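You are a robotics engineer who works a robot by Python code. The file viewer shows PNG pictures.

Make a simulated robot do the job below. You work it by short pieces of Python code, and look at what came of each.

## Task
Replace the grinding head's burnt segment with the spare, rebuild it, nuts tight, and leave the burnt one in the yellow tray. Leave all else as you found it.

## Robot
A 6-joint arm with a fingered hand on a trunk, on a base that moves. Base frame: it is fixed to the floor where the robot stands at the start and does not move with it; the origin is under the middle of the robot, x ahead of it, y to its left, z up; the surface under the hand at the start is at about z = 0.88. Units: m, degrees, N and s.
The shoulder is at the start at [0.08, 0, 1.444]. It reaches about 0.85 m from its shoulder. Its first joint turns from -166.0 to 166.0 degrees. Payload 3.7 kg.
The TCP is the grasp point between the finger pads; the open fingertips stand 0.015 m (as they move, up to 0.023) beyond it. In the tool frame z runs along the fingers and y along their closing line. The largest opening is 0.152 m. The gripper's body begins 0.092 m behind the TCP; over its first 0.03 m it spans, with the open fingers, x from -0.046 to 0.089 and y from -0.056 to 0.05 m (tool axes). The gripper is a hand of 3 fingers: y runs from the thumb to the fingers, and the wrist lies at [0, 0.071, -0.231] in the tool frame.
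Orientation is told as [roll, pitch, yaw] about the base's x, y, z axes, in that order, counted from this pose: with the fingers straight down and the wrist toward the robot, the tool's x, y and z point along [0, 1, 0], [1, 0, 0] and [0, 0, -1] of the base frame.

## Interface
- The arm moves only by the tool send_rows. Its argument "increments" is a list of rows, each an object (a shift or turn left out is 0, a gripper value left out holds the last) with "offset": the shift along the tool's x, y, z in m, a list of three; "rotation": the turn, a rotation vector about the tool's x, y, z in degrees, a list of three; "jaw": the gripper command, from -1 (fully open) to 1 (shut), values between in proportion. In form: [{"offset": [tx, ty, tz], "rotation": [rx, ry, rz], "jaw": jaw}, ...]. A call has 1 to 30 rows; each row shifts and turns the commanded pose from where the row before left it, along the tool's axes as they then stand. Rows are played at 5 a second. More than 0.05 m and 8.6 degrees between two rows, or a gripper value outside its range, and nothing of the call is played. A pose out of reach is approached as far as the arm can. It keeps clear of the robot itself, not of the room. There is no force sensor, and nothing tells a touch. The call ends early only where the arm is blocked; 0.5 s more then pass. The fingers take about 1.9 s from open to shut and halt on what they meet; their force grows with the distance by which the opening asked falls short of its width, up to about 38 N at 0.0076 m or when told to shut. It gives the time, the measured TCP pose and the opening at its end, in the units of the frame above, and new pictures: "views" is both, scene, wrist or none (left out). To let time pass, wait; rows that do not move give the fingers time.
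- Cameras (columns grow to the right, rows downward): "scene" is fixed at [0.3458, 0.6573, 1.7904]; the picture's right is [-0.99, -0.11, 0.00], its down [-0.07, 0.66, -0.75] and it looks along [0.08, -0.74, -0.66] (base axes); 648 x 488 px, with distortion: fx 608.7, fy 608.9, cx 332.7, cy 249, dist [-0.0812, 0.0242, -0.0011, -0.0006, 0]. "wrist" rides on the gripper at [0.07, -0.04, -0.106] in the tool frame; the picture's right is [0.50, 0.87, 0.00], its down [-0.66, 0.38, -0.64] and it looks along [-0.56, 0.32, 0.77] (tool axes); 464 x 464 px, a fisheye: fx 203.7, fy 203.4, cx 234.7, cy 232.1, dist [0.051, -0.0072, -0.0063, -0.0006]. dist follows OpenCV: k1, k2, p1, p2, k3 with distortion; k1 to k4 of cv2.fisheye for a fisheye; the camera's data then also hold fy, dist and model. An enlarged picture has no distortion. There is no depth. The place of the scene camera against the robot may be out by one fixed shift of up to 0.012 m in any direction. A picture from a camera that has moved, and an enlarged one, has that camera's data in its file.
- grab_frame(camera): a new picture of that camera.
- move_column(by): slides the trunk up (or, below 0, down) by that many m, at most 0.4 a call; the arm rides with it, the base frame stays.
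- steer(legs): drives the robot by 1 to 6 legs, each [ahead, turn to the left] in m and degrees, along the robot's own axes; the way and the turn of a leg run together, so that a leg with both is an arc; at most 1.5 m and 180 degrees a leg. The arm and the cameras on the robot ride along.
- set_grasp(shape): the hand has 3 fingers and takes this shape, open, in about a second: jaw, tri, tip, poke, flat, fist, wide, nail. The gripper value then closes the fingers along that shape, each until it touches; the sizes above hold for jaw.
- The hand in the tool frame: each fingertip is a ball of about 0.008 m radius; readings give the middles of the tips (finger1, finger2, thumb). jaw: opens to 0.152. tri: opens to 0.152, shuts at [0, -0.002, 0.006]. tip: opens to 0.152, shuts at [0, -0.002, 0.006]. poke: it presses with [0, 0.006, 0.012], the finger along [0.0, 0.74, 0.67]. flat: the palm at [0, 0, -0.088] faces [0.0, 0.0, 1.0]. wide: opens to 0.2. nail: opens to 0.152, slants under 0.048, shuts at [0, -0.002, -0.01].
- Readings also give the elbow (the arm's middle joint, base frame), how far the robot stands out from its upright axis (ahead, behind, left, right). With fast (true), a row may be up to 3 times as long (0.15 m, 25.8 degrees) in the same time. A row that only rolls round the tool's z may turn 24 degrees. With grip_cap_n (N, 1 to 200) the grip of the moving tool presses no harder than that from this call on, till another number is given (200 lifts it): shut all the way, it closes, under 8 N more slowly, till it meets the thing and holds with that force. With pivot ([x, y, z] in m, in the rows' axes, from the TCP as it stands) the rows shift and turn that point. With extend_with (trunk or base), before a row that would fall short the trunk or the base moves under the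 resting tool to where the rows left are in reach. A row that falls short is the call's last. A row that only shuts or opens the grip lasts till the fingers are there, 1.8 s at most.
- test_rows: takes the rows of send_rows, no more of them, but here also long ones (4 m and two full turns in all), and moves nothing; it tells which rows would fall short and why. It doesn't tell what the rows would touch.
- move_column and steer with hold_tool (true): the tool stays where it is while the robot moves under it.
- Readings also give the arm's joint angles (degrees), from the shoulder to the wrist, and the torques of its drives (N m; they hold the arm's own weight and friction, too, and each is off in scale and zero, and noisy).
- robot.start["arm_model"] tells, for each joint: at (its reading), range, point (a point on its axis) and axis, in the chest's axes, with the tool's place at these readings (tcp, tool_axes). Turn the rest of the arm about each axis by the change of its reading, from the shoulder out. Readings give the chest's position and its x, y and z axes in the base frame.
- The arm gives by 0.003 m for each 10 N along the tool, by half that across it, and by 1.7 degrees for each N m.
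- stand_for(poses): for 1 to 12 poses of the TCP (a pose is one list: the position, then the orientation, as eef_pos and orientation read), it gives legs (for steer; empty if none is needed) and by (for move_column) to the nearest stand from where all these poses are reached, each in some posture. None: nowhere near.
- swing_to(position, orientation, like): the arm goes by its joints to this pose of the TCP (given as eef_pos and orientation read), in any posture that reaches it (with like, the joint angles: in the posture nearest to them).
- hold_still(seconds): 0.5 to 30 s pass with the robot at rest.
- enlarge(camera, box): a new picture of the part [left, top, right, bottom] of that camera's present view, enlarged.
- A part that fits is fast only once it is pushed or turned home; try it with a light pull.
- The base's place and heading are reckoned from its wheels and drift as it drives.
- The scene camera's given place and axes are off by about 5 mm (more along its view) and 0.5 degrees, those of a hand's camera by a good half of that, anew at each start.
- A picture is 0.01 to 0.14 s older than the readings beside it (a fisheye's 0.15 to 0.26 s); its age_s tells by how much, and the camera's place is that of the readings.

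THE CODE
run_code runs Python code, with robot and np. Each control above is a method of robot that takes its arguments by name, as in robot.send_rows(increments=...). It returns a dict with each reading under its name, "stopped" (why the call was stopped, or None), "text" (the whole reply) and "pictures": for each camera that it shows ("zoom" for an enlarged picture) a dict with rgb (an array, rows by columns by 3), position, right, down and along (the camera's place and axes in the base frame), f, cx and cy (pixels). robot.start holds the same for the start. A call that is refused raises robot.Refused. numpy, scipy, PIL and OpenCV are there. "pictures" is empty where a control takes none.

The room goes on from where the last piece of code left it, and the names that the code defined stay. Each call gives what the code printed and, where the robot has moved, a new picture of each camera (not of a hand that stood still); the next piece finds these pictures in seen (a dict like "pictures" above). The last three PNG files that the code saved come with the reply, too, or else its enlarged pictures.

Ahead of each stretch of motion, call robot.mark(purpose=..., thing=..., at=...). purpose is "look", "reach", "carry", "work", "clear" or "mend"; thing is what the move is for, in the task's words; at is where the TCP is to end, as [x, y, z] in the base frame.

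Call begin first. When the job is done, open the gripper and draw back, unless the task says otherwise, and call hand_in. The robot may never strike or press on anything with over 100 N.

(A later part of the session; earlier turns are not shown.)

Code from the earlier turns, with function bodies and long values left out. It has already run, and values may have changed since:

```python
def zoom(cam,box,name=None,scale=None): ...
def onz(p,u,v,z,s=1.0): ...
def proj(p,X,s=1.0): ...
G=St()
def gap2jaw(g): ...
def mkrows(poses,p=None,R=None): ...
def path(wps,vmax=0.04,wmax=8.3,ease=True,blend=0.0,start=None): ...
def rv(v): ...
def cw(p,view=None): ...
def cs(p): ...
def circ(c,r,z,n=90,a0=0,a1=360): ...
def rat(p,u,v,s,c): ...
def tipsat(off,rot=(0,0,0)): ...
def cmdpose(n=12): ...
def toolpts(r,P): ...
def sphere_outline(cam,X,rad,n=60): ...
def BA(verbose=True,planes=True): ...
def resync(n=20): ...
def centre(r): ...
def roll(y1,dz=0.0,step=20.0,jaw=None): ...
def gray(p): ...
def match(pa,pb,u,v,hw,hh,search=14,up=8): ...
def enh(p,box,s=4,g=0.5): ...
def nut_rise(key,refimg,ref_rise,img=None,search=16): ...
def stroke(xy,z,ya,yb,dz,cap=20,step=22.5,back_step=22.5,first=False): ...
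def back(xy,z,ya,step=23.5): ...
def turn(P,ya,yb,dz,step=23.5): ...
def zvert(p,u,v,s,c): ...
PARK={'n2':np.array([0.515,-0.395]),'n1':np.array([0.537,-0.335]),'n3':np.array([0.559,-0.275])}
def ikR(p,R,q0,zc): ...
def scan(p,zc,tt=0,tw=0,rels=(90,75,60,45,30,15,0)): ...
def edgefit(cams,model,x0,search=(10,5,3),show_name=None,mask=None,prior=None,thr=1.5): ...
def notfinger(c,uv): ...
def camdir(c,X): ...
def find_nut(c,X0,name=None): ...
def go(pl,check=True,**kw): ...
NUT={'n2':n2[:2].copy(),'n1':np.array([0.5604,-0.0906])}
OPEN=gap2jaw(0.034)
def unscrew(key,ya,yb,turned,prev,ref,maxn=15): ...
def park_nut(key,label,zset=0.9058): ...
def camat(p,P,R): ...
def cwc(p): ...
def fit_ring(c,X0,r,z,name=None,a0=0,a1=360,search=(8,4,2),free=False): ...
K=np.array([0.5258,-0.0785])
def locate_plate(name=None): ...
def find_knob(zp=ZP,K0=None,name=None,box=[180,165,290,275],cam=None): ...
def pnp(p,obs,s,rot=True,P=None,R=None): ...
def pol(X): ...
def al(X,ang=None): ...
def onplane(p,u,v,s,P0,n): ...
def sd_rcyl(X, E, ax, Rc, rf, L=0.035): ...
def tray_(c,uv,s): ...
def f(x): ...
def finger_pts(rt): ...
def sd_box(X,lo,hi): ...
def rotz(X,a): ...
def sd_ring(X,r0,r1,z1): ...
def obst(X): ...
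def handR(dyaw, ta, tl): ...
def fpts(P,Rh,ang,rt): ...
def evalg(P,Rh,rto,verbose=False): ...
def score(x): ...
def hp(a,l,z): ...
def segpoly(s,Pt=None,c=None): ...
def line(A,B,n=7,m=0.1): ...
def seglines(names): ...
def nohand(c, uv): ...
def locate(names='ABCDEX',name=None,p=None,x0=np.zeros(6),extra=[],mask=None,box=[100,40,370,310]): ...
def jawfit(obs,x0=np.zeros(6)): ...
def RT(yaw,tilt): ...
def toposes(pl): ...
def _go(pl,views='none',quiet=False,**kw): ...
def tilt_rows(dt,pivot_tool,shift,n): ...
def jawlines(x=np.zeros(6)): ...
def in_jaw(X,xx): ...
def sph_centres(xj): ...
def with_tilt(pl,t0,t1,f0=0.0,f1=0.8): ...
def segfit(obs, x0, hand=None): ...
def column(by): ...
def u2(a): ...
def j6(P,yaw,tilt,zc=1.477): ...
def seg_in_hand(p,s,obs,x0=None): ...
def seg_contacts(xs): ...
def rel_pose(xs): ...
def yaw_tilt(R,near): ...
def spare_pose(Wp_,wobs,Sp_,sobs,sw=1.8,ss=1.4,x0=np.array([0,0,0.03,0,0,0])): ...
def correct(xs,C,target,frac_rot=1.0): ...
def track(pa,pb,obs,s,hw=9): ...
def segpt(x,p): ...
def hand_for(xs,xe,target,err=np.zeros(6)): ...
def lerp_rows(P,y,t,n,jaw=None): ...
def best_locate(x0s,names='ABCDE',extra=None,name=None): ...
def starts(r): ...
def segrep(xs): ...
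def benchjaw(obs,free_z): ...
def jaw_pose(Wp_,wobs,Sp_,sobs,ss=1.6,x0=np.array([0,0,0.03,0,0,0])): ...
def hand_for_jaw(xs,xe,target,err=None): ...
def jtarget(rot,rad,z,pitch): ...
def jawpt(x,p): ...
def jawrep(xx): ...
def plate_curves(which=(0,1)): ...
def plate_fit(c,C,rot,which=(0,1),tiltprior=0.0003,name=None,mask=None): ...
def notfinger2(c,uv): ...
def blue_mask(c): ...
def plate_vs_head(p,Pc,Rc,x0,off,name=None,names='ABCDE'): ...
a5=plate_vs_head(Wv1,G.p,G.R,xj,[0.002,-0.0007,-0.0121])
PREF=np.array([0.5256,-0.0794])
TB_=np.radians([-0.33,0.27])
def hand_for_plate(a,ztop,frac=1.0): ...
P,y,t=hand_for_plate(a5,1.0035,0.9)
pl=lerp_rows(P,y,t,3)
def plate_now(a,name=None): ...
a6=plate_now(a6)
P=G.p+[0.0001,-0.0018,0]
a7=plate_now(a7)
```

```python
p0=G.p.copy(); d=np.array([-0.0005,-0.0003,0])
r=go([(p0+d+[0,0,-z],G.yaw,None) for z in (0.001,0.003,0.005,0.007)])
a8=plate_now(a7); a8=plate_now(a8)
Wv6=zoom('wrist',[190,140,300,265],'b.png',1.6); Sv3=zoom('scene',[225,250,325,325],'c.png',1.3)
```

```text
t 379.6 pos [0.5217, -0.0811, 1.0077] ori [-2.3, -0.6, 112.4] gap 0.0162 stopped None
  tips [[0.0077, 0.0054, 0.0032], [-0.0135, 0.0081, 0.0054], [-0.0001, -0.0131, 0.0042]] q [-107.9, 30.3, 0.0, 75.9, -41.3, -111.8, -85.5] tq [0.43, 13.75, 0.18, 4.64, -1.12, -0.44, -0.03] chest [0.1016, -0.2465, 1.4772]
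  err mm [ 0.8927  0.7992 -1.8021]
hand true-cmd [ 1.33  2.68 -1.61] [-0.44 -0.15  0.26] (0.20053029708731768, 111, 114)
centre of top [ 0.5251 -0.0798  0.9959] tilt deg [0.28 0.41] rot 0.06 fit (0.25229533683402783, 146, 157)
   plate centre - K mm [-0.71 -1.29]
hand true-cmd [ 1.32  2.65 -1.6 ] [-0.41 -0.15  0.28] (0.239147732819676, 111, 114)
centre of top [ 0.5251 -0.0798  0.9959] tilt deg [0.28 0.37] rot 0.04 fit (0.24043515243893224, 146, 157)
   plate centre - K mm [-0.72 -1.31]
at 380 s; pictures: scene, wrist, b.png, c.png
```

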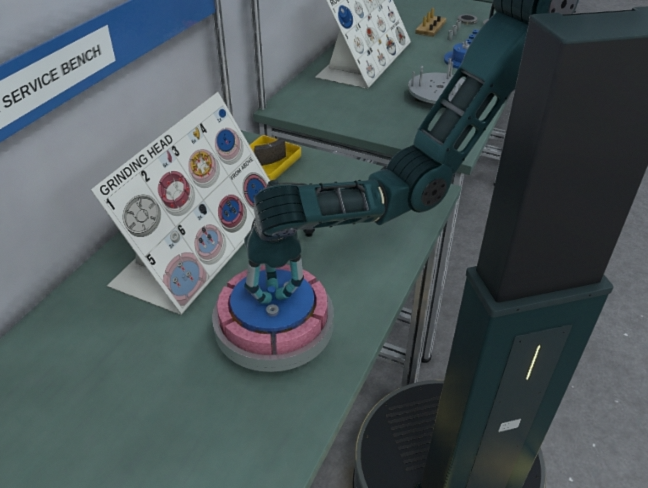

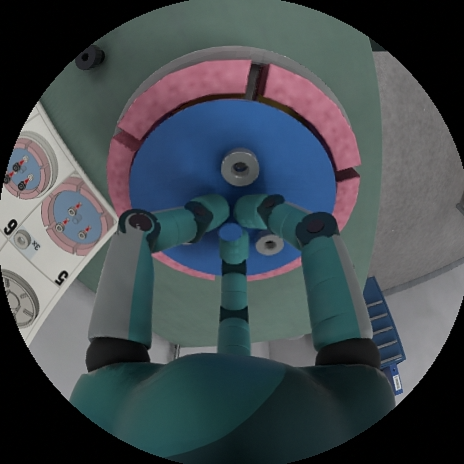

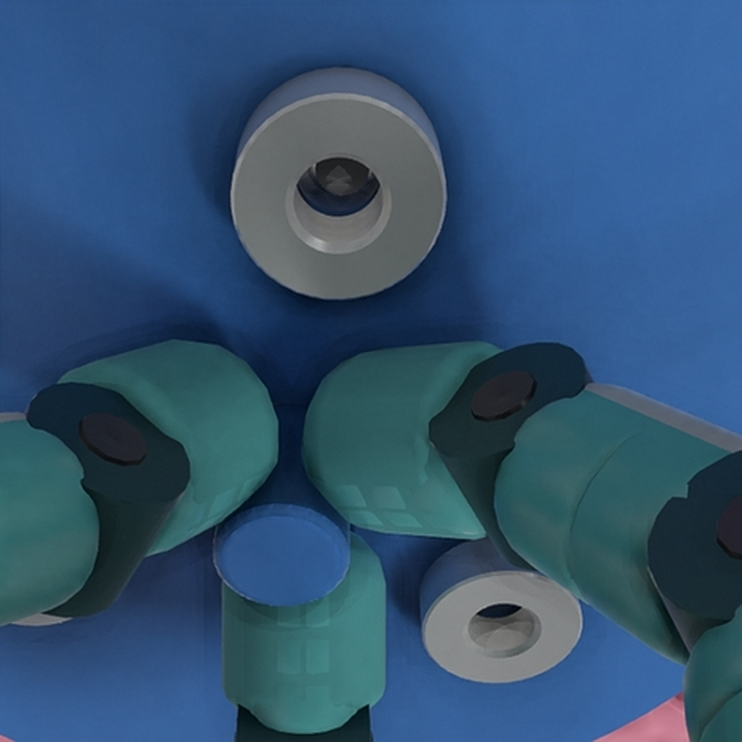

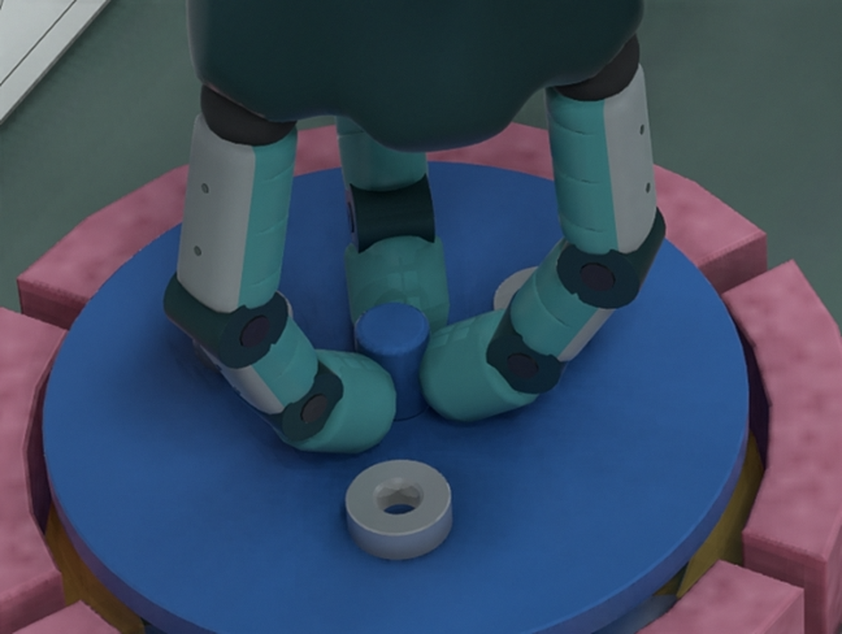

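```python
p0=G.p.copy(); d=np.array([0.0004,0.0004,0])
r=go([(p0+d+[0,0,-z],G.yaw,None) for z in (0.002,0.004,0.006,0.0085,0.011,0.014)])
a9=plate_now(a8); a9=plate_now(a9)
Wv7=zoom('wrist',[170,130,310,275],'b.png',1.8); Sv4=zoom('scene',[225,250,325,325],'c.png',1.5)
```

```text
t 381.3 pos [0.5215, -0.0814, 0.9945] ori [-2.3, -0.7, 112.5] gap 0.0161 stopped None
  tips [[0.0077, 0.0054, 0.0032], [-0.0135, 0.0081, 0.0054], [-0.0001, -0.0131, 0.0042]] q [-107.8, 30.1, 0.0, 73.4, -40.6, -109.7, -83.6] tq [1.47, 14.29, -0.22, 5.11, -1.14, -0.03, 0.04] chest [0.1013, -0.2467, 1.4772]
  err mm [ 0.2927  0.0992 -1.0021]
hand true-cmd [ 1.41  1.71 -0.56] [-0.06 -0.14  0.11] (0.24665358720919556, 148, 154)
centre of top [ 0.5257 -0.0797  0.9828] tilt deg [1.13 0.6 ] rot -0.07 fit (0.20882125615537472, 152, 157)
   plate centre - K mm [-0.07 -1.2 ]
hand true-cmd [ 1.41  1.7  -0.55] [-0.04 -0.15  0.1 ] (0.24707482621742213, 151, 155)
centre of top [ 0.5258 -0.0797  0.9828] tilt deg [1.13 0.58] rot -0.07 fit (0.20825024930585884, 154, 158)
   plate centre - K mm [-0.04 -1.21]
at 381 s; pictures: scene, wrist, b.png, c.png
```

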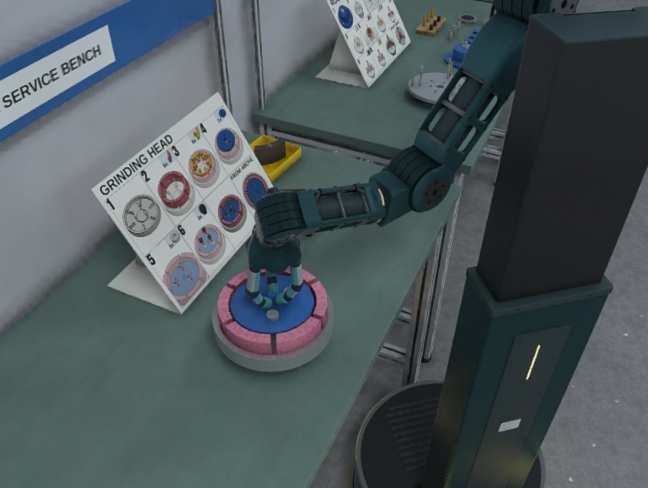

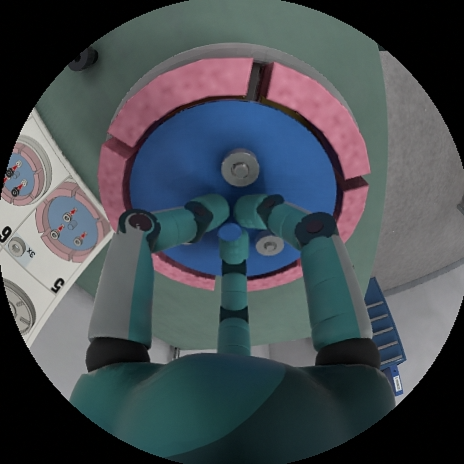

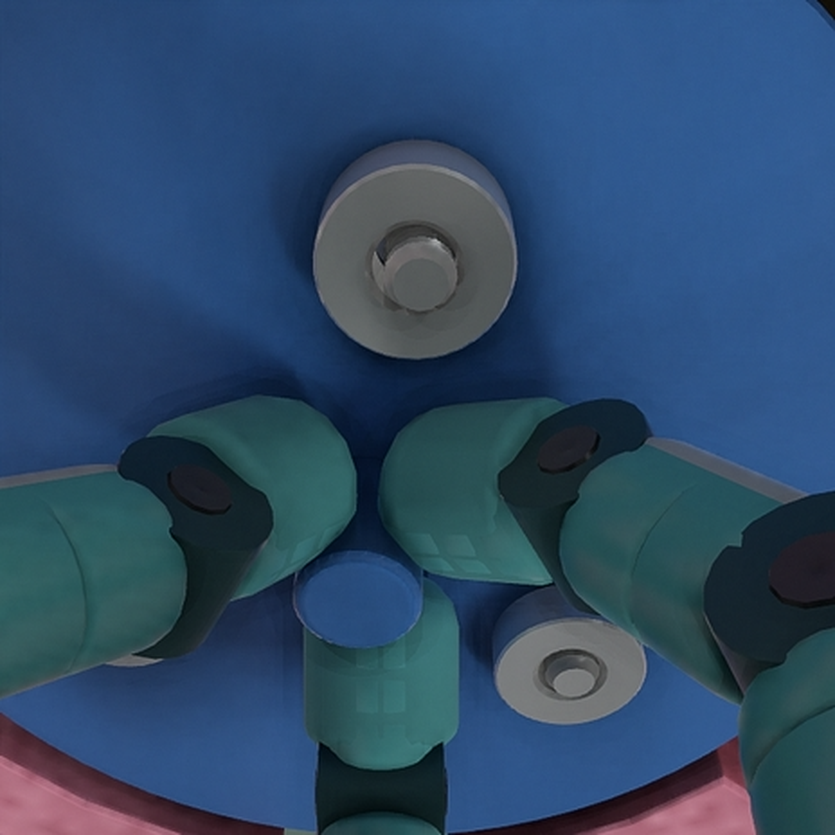

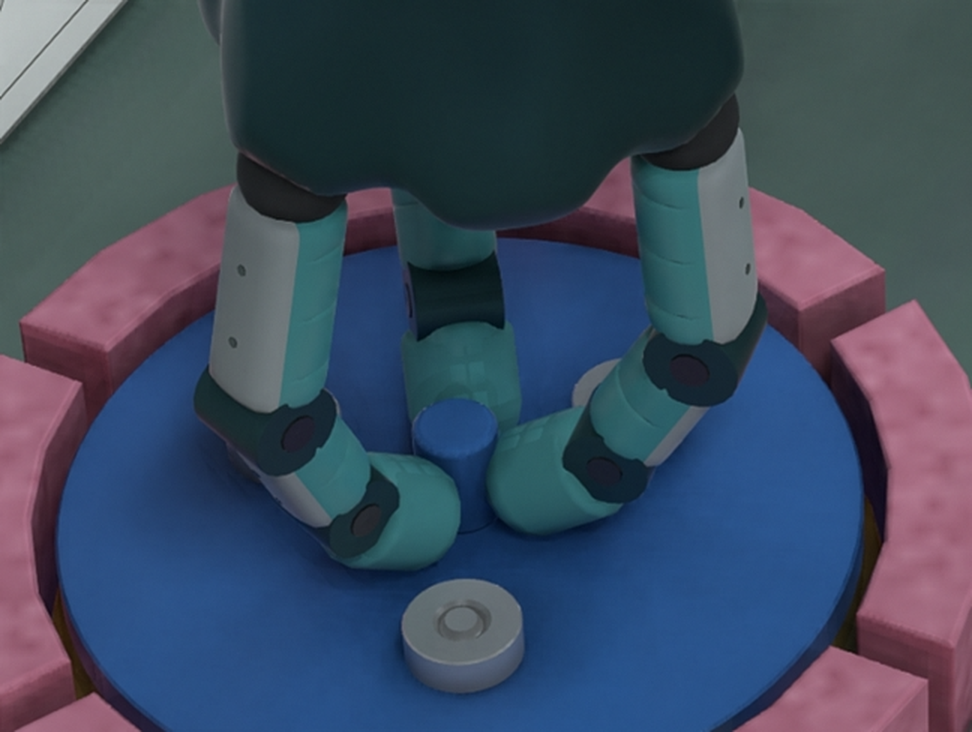

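```python
P,y,t=hand_for_plate(a9,0.9662,0.8); print(P,y,t)
r=go(lerp_rows(P,y,t,6))
a10=plate_now(a9); a10=plate_now(a10)
Wv8=zoom('wrist',[170,130,310,275],'b.png',1.8); Sv5=zoom('scene',[225,250,325,325],'c.png',1.5)
```

```text
[ 0.521  -0.0809  0.9789] 112.28002623389722 [ 0.5719 -2.2346 -0.0112]
t 383.0 pos [0.5224, -0.0813, 0.98] ori [-2.6, 0.5, 112.2] gap 0.0162 stopped None
  tips [[0.0085, 0.0042, 0.0043], [-0.0135, 0.0081, 0.0054], [-0.0001, -0.0131, 0.0042]] q [-108.5, 30.4, 0.0, 69.3, -41.0, -107.4, -80.6] tq [-0.35, 11.9, -0.23, 3.76, -0.33, -0.1, -0.06] chest [0.1003, -0.2474, 1.4764]
  err mm [ 1.4056 -0.3577  1.1187]
hand true-cmd [1.73 1.77 0.81] [ 0.07 -0.56 -0.1 ] (0.24951354687767247, 154, 163)
centre of top [ 0.5262 -0.0794  0.9676] tilt deg [-0.55  0.14] rot -0.12 fit (0.2113892378148369, 141, 158)
   plate centre - K mm [ 0.41 -0.91]
hand true-cmd [1.75 1.76 0.83] [ 0.1  -0.58 -0.12] (0.25207900844273956, 155, 163)
centre of top [ 0.5262 -0.0794  0.9677] tilt deg [-0.54  0.12] rot -0.13 fit (0.21996143523929118, 141, 158)
   plate centre - K mm [ 0.41 -0.93]
at 383 s; pictures: scene, wrist, b.png, c.png
```

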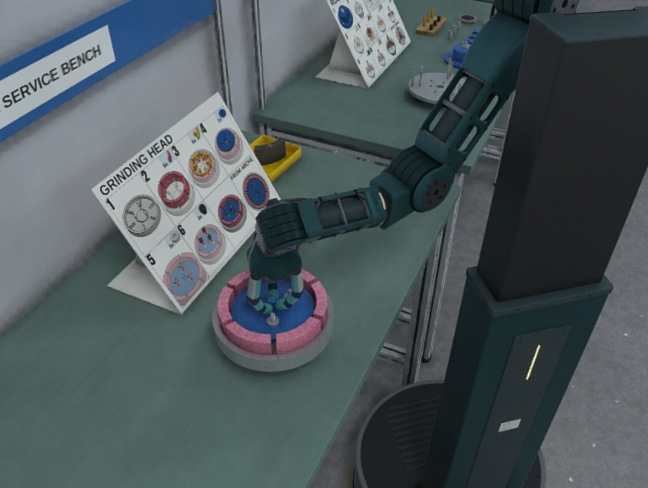

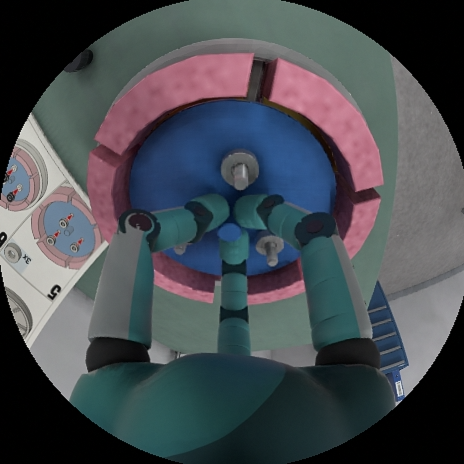

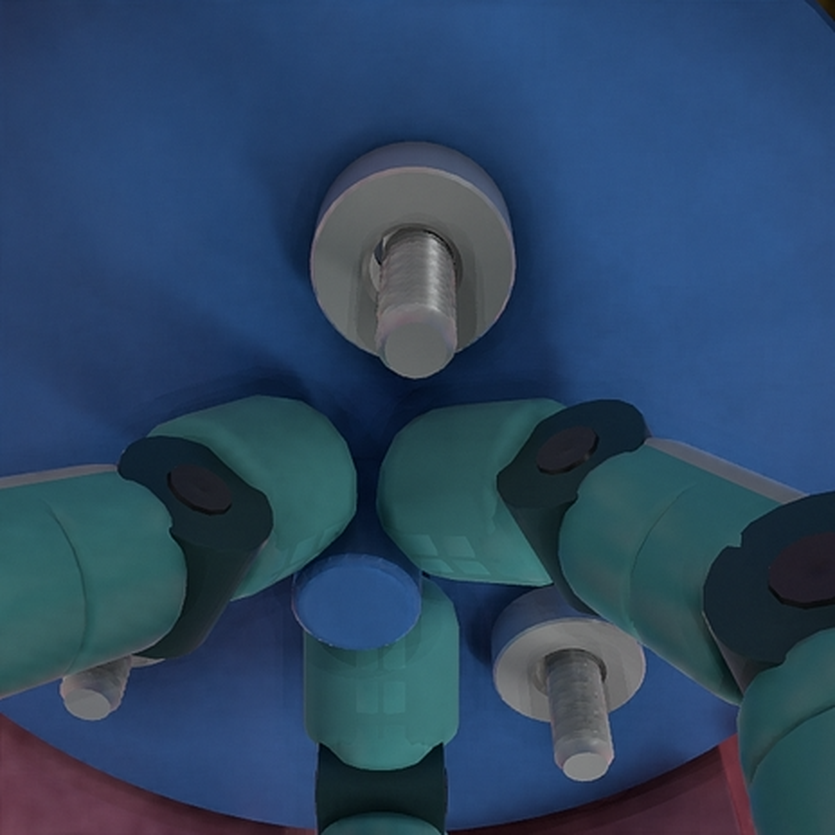

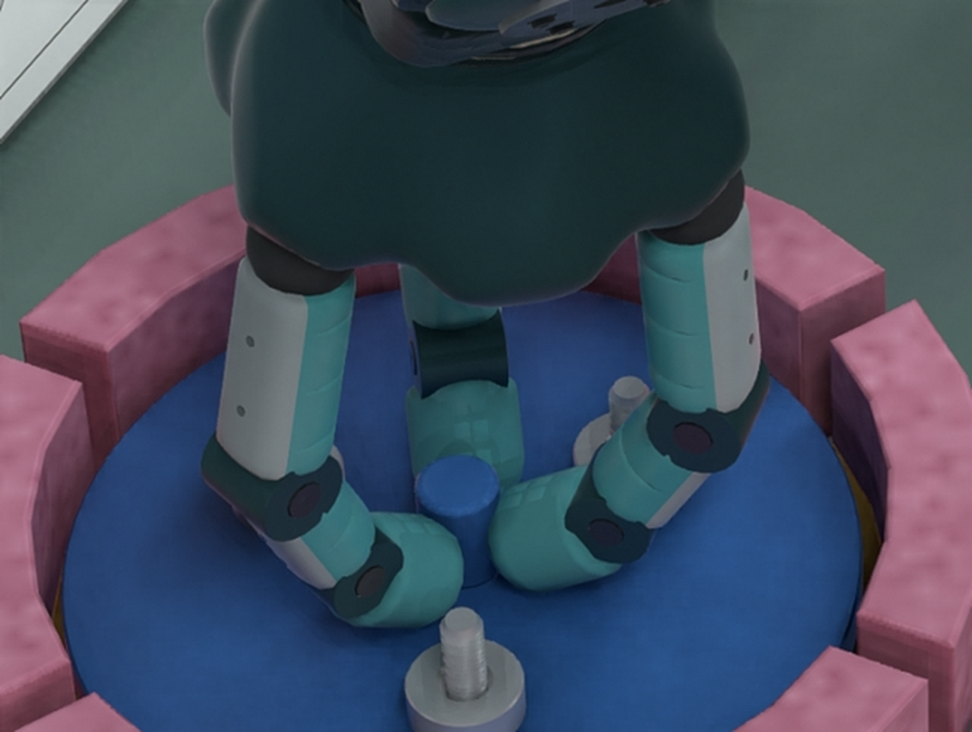

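```python
print(PARK,OPEN)
p0=G.p.copy(); t0=G.tilt.copy(); y0=G.yaw; J28=gap2jaw(0.028)
robot.mark(purpose='clear',thing='blue plate',at=[float(p0[0]),float(p0[1]),1.016])
up=[(p0+[0,0,0.001],y0,J28,t0),(p0+[0.0005,0,0.004],y0,J28,t0),(p0+[0.0015,0,0.010],y0+1,J28,t0*0.8),(p0+[0.002,0,0.022],y0+3,J28,t0*0.5),(p0+[0.002,0,0.037],y0+7,J28,t0*0.2)]
PN=np.r_[PARK['n3'][:2],0.931]
pl=path([(up[-1][0]+[0.003,-0.03,0.006],y0+12,OPEN),(np.array([0.546,-0.225,1.012]),136,OPEN),(PN+[-0.001,0.004,0.03],140,OPEN),(PN,140,OPEN)],start=(up[-1][0],y0+7,J28),blend=0.8,vmax=0.036)
pl=with_tilt(pl,t0*0.2,[0,0,0],0,0.3)
print(np.array([np.r_[q[0],q[1]] for q in up+pl]))
t=robot.test_rows(increments=mkrows(toposes(up+pl)))['text']; print(t)
if 'every row is in reach' in t:
    r=go(up[:2],quiet=True)
    robot.mark(purpose='reach',thing='thumb nut',at=[float(v) for v in PN])
    r=go(up[2:]+pl)
    Sh3=zoom('scene',[225,255,335,365],'a.png',1.5)
    Wn=zoom('wrist',[180,145,290,255]); print(find_nut(cwc(Wn),np.r_[PARK['n3'][:2],0.910],'b.png'))
```

```text
{'n2': array([ 0.515, -0.395]), 'n1': array([ 0.537, -0.335]), 'n3': array([ 0.559, -0.275])} 0.5526315789473684
[[  0.521   -0.0809   0.9799 112.28  ]
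 [  0.5215  -0.0809   0.9829 112.28  ]
 [  0.5225  -0.0809   0.9889 113.28  ]
 [  0.523   -0.0809   1.0009 115.28  ]
 [  0.523   -0.0809   1.0159 119.28  ]
 [  0.5246  -0.097    1.019  121.9429]
 [  0.5293  -0.1293   1.0199 126.071 ]
 [  0.5349  -0.1616   1.0175 129.4816]
 [  0.5405  -0.1939   1.0147 132.8022]
 [  0.5462  -0.2234   1.0063 135.7456]
 [  0.5519  -0.2475   0.987  137.959 ]
 [  0.5566  -0.2657   0.9612 139.4567]
 [  0.5587  -0.2737   0.9408 140.    ]
 [  0.559   -0.275    0.931  140.    ]]
every row is in reach
fingertips at the last pose, as now bent (base frame): [[0.551, -0.278, 0.926], [0.562, -0.258, 0.925], [0.569, -0.283, 0.926]]
t 387.6 pos [0.5606, -0.2737, 0.9292] ori [-0.1, -0.1, 139.9] gap 0.0341 stopped None
  tips [[0.022, 0.0131, 0.0059], [-0.0226, 0.0126, 0.0064], [0.0005, -0.0248, 0.0064]] q [-81.8, 15.2, 0.0, 83.1, -32.5, -74.8, -123.8] tq [-0.58, 10.34, 0.07, 4.51, -0.59, 0.38, 0.12] chest [0.1004, -0.247, 1.4763]
  err mm [ 1.6  1.3 -1.8]
(array([ 0.5597, -0.2778]), 0.8587487415644541, 20, 39)
at 388 s; pictures: scene, wrist, a.png, b.png
```

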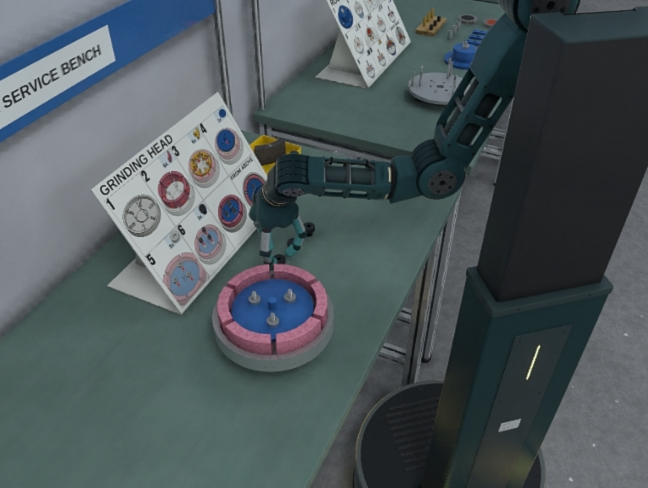

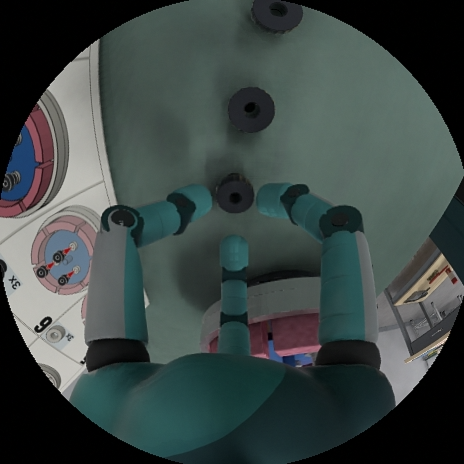

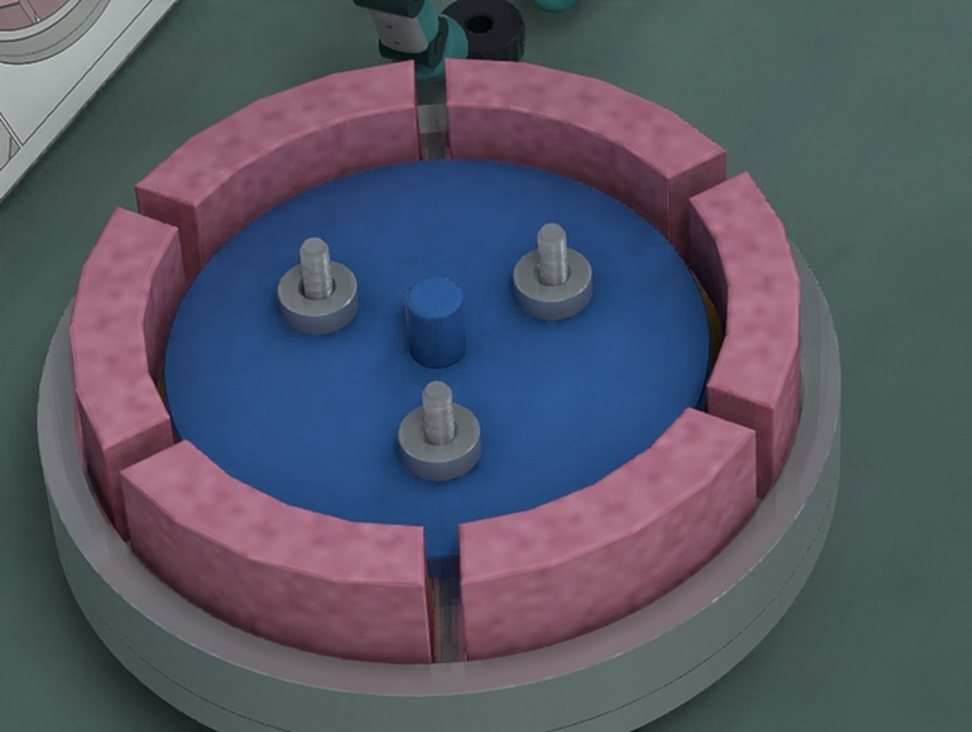

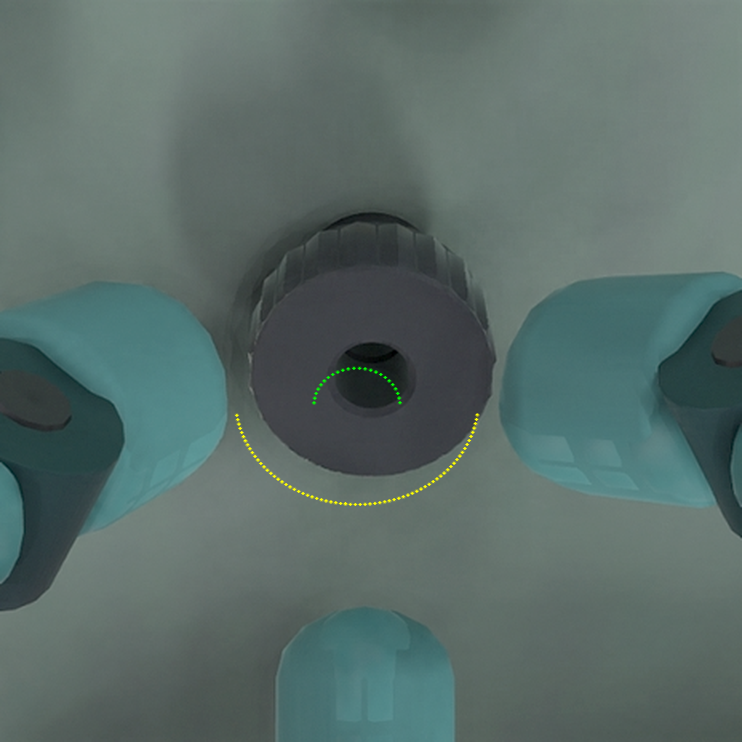

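```python
def nut3(c,X0,name=None,rz=0.01,R=None):
    R=np.eye(3) if R is None else R
    a=camdir(c,X0)
    L=[circ([0,0],0.0141,0,90,a-115,a+115),circ([0,0],0.0050,0,24,a+100,a+260)]
    m=lambda x,ci:[l@R.T+x for l in L]
    return edgefit(c,m,X0,search=(10,5,3),show_name=name,mask=notfinger,prior=[0.02,0.02,rz])
c=cwc(Wn)
for z in (0.910,0.907,0.904):
    X0=onz(c,372,370,z,1.6); print(X0, nut3(c,X0,'b.png'))
```

```text
[ 0.557  -0.2821  0.91  ] (array([ 0.5577, -0.279 ,  0.9064]), 0.25495449259582215, 91, 116)
[ 0.5574 -0.2804  0.907 ] (array([ 0.5577, -0.279 ,  0.9063]), 0.26478670609876387, 92, 115)
[ 0.5577 -0.2787  0.904 ] (array([ 0.5577, -0.279 ,  0.9063]), 0.28819251486168357, 92, 115)
at 388 s; pictures: b.png
```

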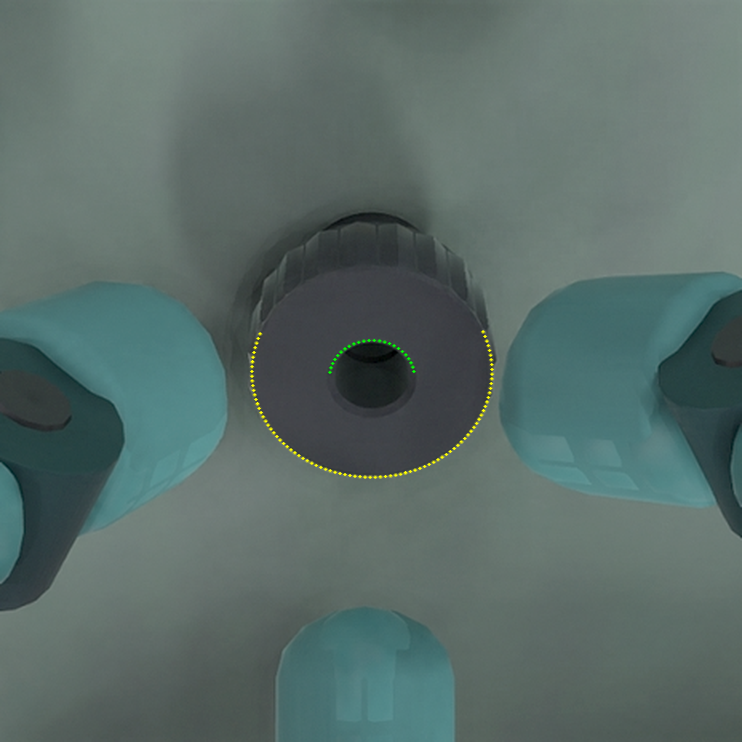

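```python
PG=np.array([0.5577,-0.2785,0.9032])
robot.mark(purpose='reach',thing='thumb nut',at=[float(v) for v in PG])
p0=G.p.copy()
r=go([(np.r_[(p0+(PG-p0)*min(1,f*2))[:2],p0[2]+(PG[2]-p0[2])*f],140,OPEN) for f in (0.2,0.5,0.78,0.94,1.0)])
Wn=zoom('wrist',[180,170,290,280]); f=nut3(cwc(Wn),np.array([0.5577,-0.279,0.9063]),'b.png'); print(f, f[0]-G.p)
```

```text
t 388.9 pos [0.5562, -0.2779, 0.901] ori [-0.1, -0.1, 139.9] gap 0.0341 stopped None
  tips [[0.022, 0.0131, 0.0059], [-0.0226, 0.0126, 0.0064], [0.0005, -0.0248, 0.0064]] q [-81.2, 14.5, 0.0, 78.0, -33.3, -69.6, -120.9] tq [0.14, 10.23, 0.13, 4.86, -0.57, 0.37, 0.11] chest [0.1003, -0.2472, 1.4763]
  err mm [-1.5  0.6 -2.2]
(array([ 0.5585, -0.2783,  0.9093]), 0.5718026565482219, 49, 78) [0.0008 0.0002 0.0061]
at 389 s; pictures: scene, wrist, b.png
```

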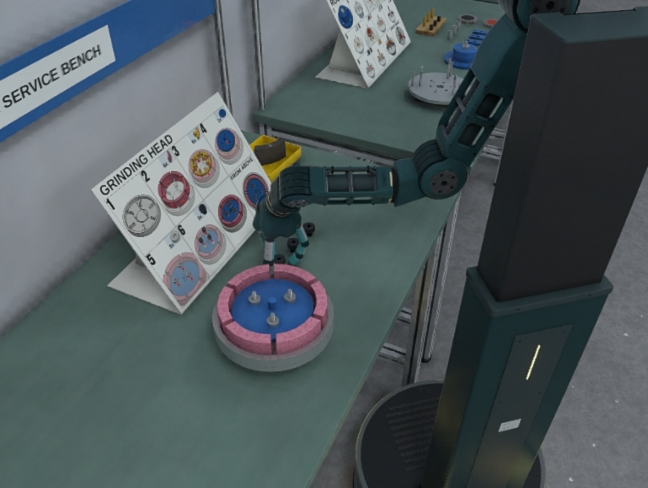

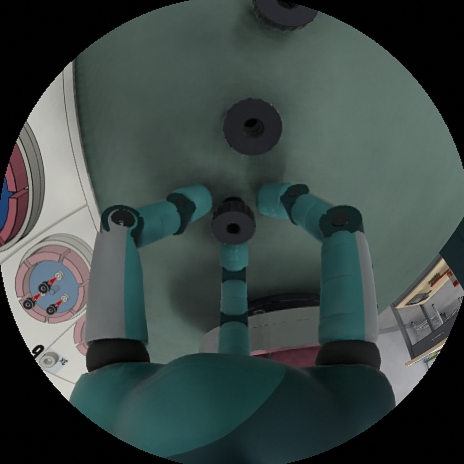

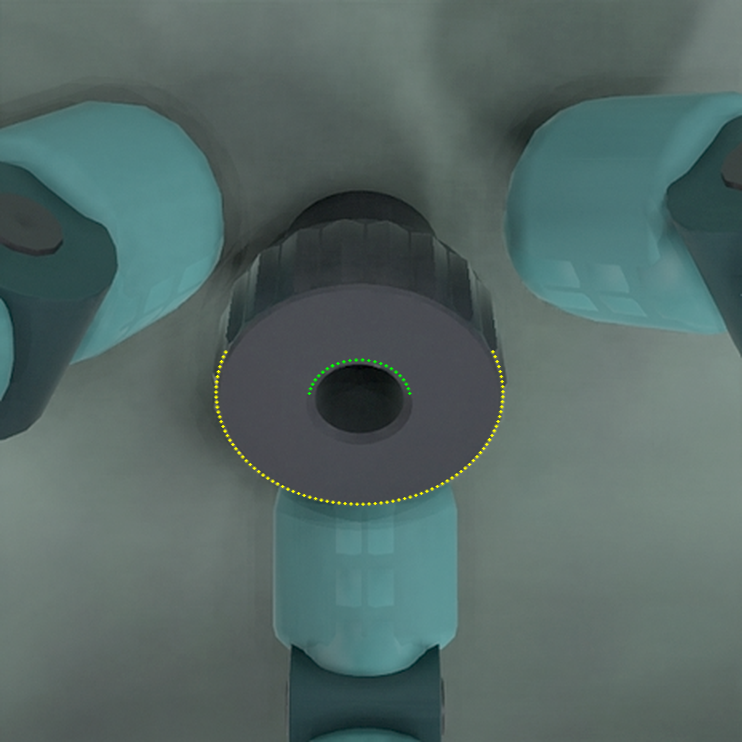

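```python
PG=G.p+[0.0006,0.0002,0.003]
r=go([(PG,140,OPEN),(PG,140,OPEN),(PG,140,1.0)],grip_cap_n=20)
Wn=zoom('wrist',[180,170,290,280]); f=nut3(cwc(Wn),G.p+[0,0,0.0035],'b.png'); print(f, f[0]-G.p)
```

```text
t 390.7 pos [0.5576, -0.2781, 0.9046] ori [-0.1, -0.1, 139.9] gap 0.023 stopped None
  tips [[0.0164, 0.0097, 0.0054], [-0.0161, 0.0089, 0.0046], [0.0004, -0.0183, 0.0046]] q [-81.2, 14.7, 0.0, 78.4, -33.2, -70.1, -121.3] tq [-0.32, 10.07, 0.05, 4.86, -0.54, 0.37, -0.04] chest [0.1006, -0.2471, 1.4763]
  err mm [-0.7  0.2 -1.6]
(array([ 0.5579, -0.2771,  0.9083]), 0.3684178589165613, 57, 72) [-0.0004  0.0012  0.0021]
at 391 s; pictures: scene, wrist, b.png
```

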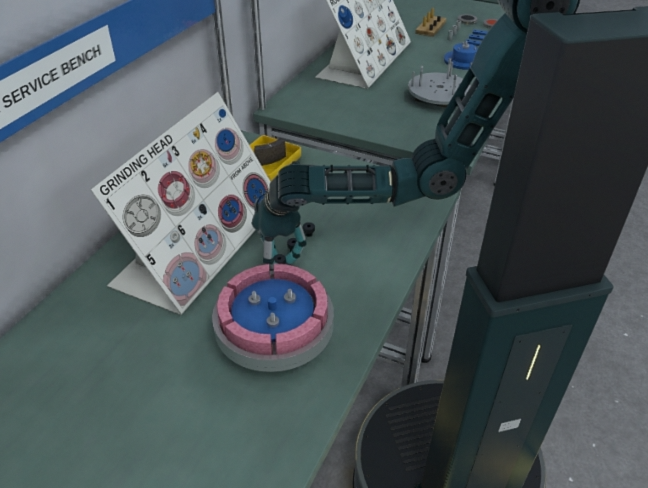

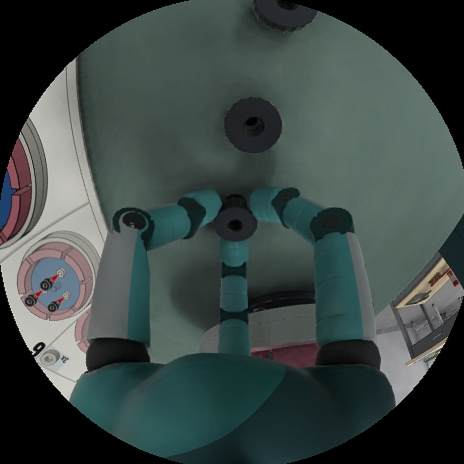

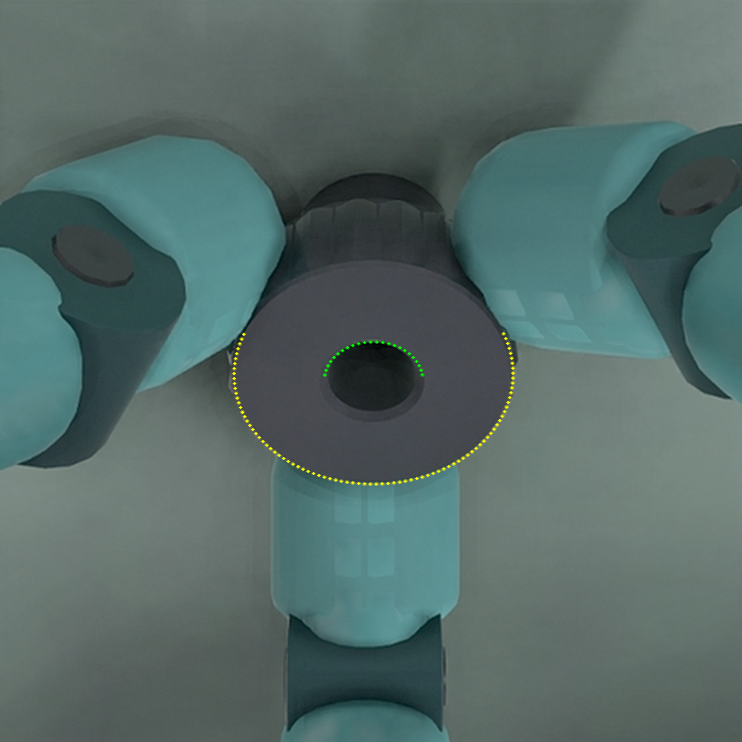

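```python
def carry_nut(key,yaw_end,zc=1.034,zh=1.0205,bias=(-0.0013,-0.001)):
    p0=G.p.copy(); T=np.r_[NUT[key]+np.array(bias),zh]; d=(T-p0)[:2]; d/=np.linalg.norm(d); d=np.r_[d,0]; y0=G.yaw; dy=yaw_end-y0
    up=[(p0+[0,0,0.004],y0,None),(p0+[0,0,0.018],y0+1,None)]
    free=np.linalg.norm((K[:2]-p0[:2]))-0.111-0.035
    pl=path([(np.r_[(p0+d*free*0.35)[:2],0.995],y0+dy*0.25,None),(np.r_[(p0+d*free)[:2],zc],y0+dy*0.45,None),(np.r_[(T-d*0.012)[:2],zc],yaw_end-2,None),(T,yaw_end,None)],start=(up[-1][0],y0+1,G.jaw),blend=0.7,vmax=0.034)
    return up+pl
pl=carry_nut('n3',204)
print(np.array([np.r_[q[0],q[1]] for q in pl]))
robot.mark(purpose='carry',thing='thumb nut',at=[float(NUT['n3'][0]),float(NUT['n3'][1]),1.003])
r=go(pl)
def hand_vs_head(x0s,name=None,names='ABCDE'):
    p=zoom('wrist',[100,40,370,310]); c=cwc(p); Pc=G.p.copy()
    L=seglines(names); n=np.cumsum([len(l) for l in L])[:-1]; A=np.vstack(L)
    m=lambda x,ci: np.split((A-Pc-x[:3])@rv(x[3:])+Pc,n)
    def mk(c,uv):
        ok=nohand(c,uv)&notfinger2(c,uv)
        for X,rr in [(G.p+[0,0,-0.003],0.019),(G.p+[0,0,-0.018],0.013)]+[(np.r_[NUT[k],z],0.017 if k in ON else 0.007) for k in NUT for z in (0.995,0.985)]:
            q=proj(c,X)[0]; dep=(X-c['position'])@c['along']; ok&=np.linalg.norm(uv-q,axis=1)>c['f']*rr/dep*np.sqrt(1+((q-[c['cx'],c['cy']])**2).sum()/c['f']**2)
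        return ok
    res=[edgefit(c,m,np.array(x0,float),search=(7,4,2.5),mask=mk,prior=[0.01]*3+[0.004]*3) for x0 in x0s]
    f=max(res,key=lambda f:f[2]-100*f[1]); f=edgefit(c,m,f[0],search=(4,2.5),mask=mk,prior=[0.01]*3+[0.004]*3,show_name=name); x=f[0]
    print('true-cmd mm',(x[:3]*1000).round(2),'deg',np.degrees(x[3:]).round(2),'fit',round(f[1],2),f[2],f[3],'TCP',(G.p+x[:3]).round(4)); return x
ON=[]
xj=hand_vs_head(starts(r),'a.png')
Wn=zoom('wrist',[190,160,280,250],'b.png',1.8); Sn=zoom('scene',[245,285,300,330],'c.png',1.4)
```

```text
[[  0.5583  -0.2783   0.9102 140.    ]
 [  0.5583  -0.2783   0.9242 141.    ]
 [  0.5575  -0.2739   0.9402 144.397 ]
 [  0.5559  -0.2651   0.9723 151.1918]
 [  0.5534  -0.2512   1.0014 158.4201]
 [  0.5495  -0.2291   1.0246 166.1746]
 [  0.5443  -0.2003   1.0339 173.2117]
 [  0.5384  -0.1676   1.034  179.6742]
 [  0.5325  -0.1348   1.034  186.1315]
 [  0.5266  -0.1021   1.034  192.5888]
 [  0.5208  -0.0697   1.0331 198.9426]
 [  0.5171  -0.0491   1.0278 202.8764]
 [  0.5159  -0.0425   1.0205 204.    ]]
t 393.8 pos [0.5163, -0.0405, 1.0181] ori [-0.2, -0.3, -156.2] gap 0.023 stopped None
  tips [[0.0162, 0.0093, 0.0041], [-0.0161, 0.0089, 0.0046], [-0.0008, -0.0165, 0.005]] q [-105.8, 21.1, 0.0, 93.6, -9.2, -76.0, -166.8] tq [0.48, 11.5, 0.04, 5.35, -0.08, 0.64, 0.08] chest [0.1005, -0.2473, 1.4763]
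  err mm [ 0.4171  1.9919 -2.4   ]
true-cmd mm [-0.43 -0.66 -1.65] deg [ 0.19  0.57 -0.16] fit 0.25 234 237 TCP [ 0.5155 -0.0431  1.0188]
at 394 s; pictures: scene, wrist, a.png, b.png, c.png
```

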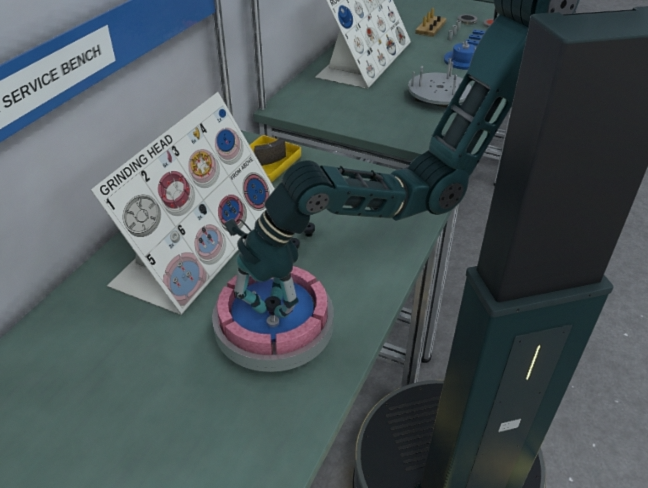

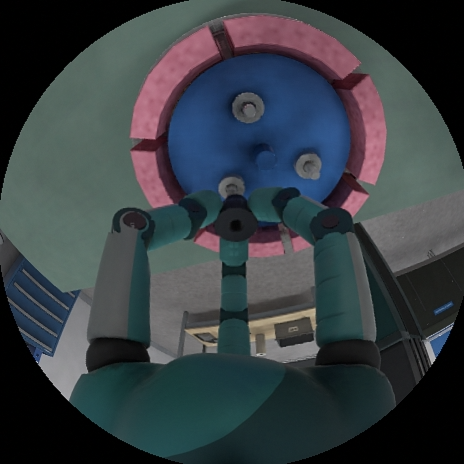

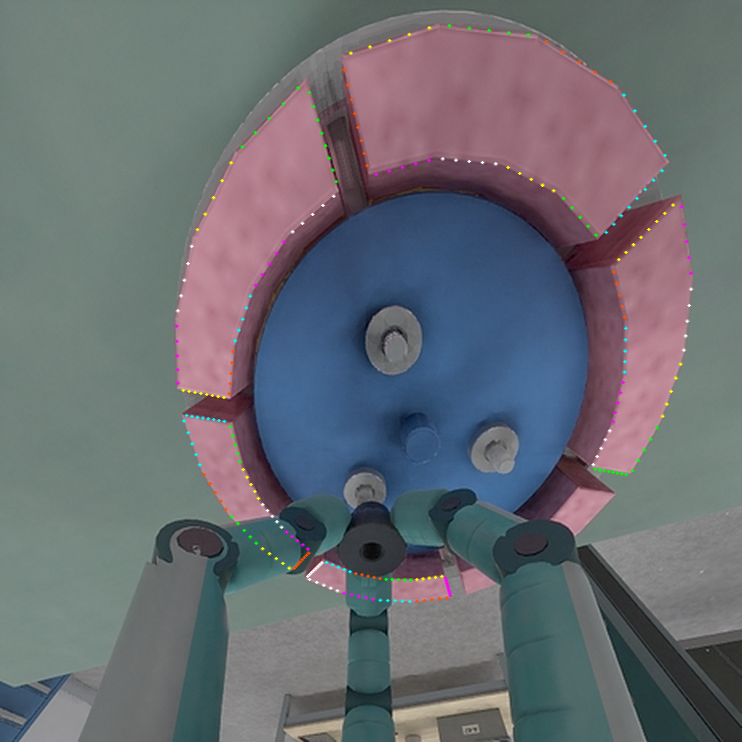

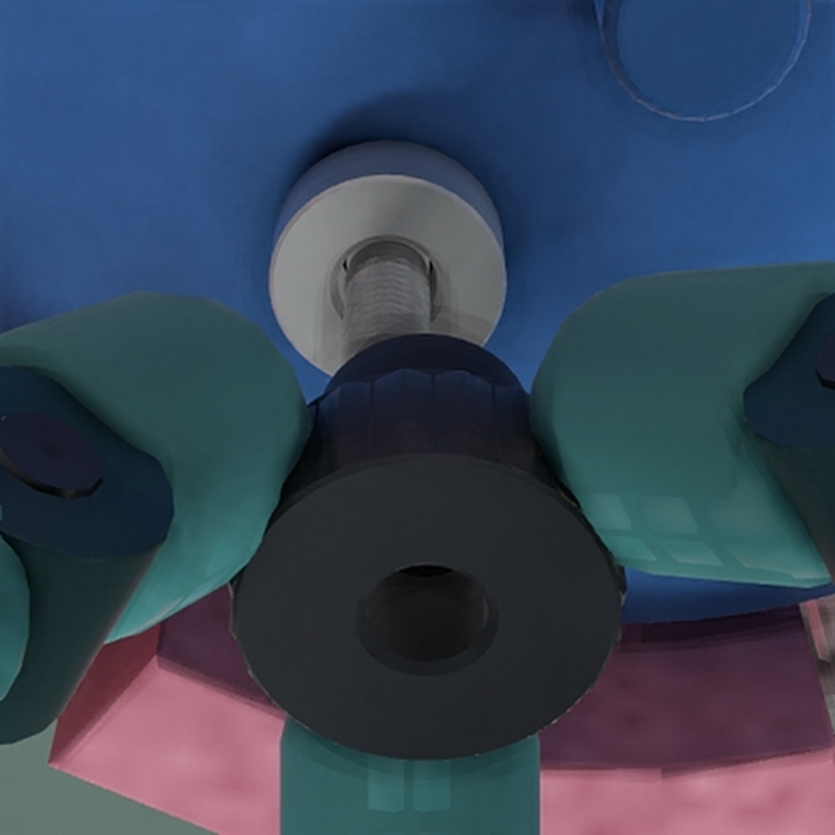

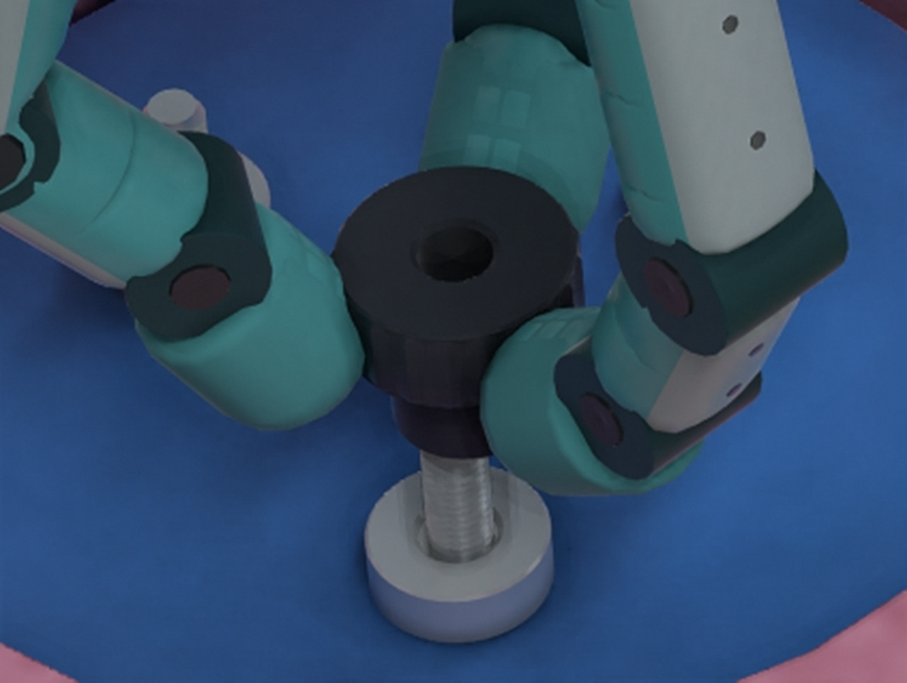

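```python
def sil(c,X,r,z0,z1,n=8):
    d=np.array(X[:2])-c['position'][:2]; d/=np.linalg.norm(d); s=np.array([-d[1],d[0]])
    return [np.c_[np.tile(np.array(X[:2])+k*r*s,(n,1)),np.linspace(z0,z1,n)] for k in (1,-1)]
def nut_model(c,x,rn):
    a=camdir(c,x[:3]); R=rv(np.r_[x[3:5],0])
    L=[circ([0,0],0.0141,0,70,a-115,a+115),circ([0,0],0.0050,0,20,a+100,a+260),circ([0,0],rn,-0.026,30,a+125,a+235)]
    return [l@R.T+x[:3] for l in L]
def stud_lat(c,key,name=None):
    d=np.array(NUT[key])-c['position'][:2]; d/=np.linalg.norm(d); s=np.array([-d[1],d[0]])
    f=edgefit(c,lambda x,ci:sil(c,NUT[key]+s*x[0],0.0039,0.977,0.984),[0.0],search=(6,3),show_name=name); return s*f[0][0],f[1:]
def shifted(c,d):
    q=dict(c); q['position']=np.array(c['position'])-np.r_[d,0]; return q
def fit_held(Wn,Sn,key,rn=None,names=None,x0=None):
    c1=camat(Wn,G.p+xj[:3],rv(xj[3:])@G.R); c2=cs(Sn)
    d1,q1=stud_lat(c1,key); d2,q2=stud_lat(c2,key); print('stud lateral mm',(d1*1000).round(2),q1,(d2*1000).round(2),q2)
    c1=shifted(c1,d1); c2=shifted(c2,d2)
    X0=nut3(c1,G.p+xj[:3]+[0,0,0.003] if x0 is None else x0)[0]; X0=nut3(c1,X0)[0]
    cams=[c1,c2]
    f=edgefit(cams,lambda x,ci:nut_model(cams[ci],x,x[5] if rn is None else rn),np.r_[X0,0,0,0.009],search=(12,6,3),mask=notfinger,show_name=names,prior=[0.01]*3+[0.03]*2+[0.003],thr=0.8)
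    x=f[0]; B=x[:3]+rv(np.r_[x[3:5],0])@[0,0,-0.026]
    print('top',x[:3].round(4),'tilt',np.degrees(x[3:5]).round(1),'rn',round(x[5],4),f[1:],' top-stud mm',((x[:2]-NUT[key])*1000).round(2),' bottom-stud mm',((B[:2]-NUT[key])*1000).round(2),'gap',round((B[2]-0.9925)*1000,1))
    return x,B
xn,B=fit_held(Wn,Sn,'n3',names=['a.png','b.png'])
```

```text
stud lateral mm [-0.13 -0.16] (0.5820339475835036, 10, 15) [0.22 0.06] (0.33614091468798185, 15, 16)
top [ 0.515  -0.0438  1.0219] tilt [0.4 1. ] rn 0.0089 (0.580585974367642, 102, 152)  top-stud mm [-2.19 -2.26]  bottom-stud mm [-2.64 -2.06] gap 3.5
at 394 s; pictures: a.png, b.png
```

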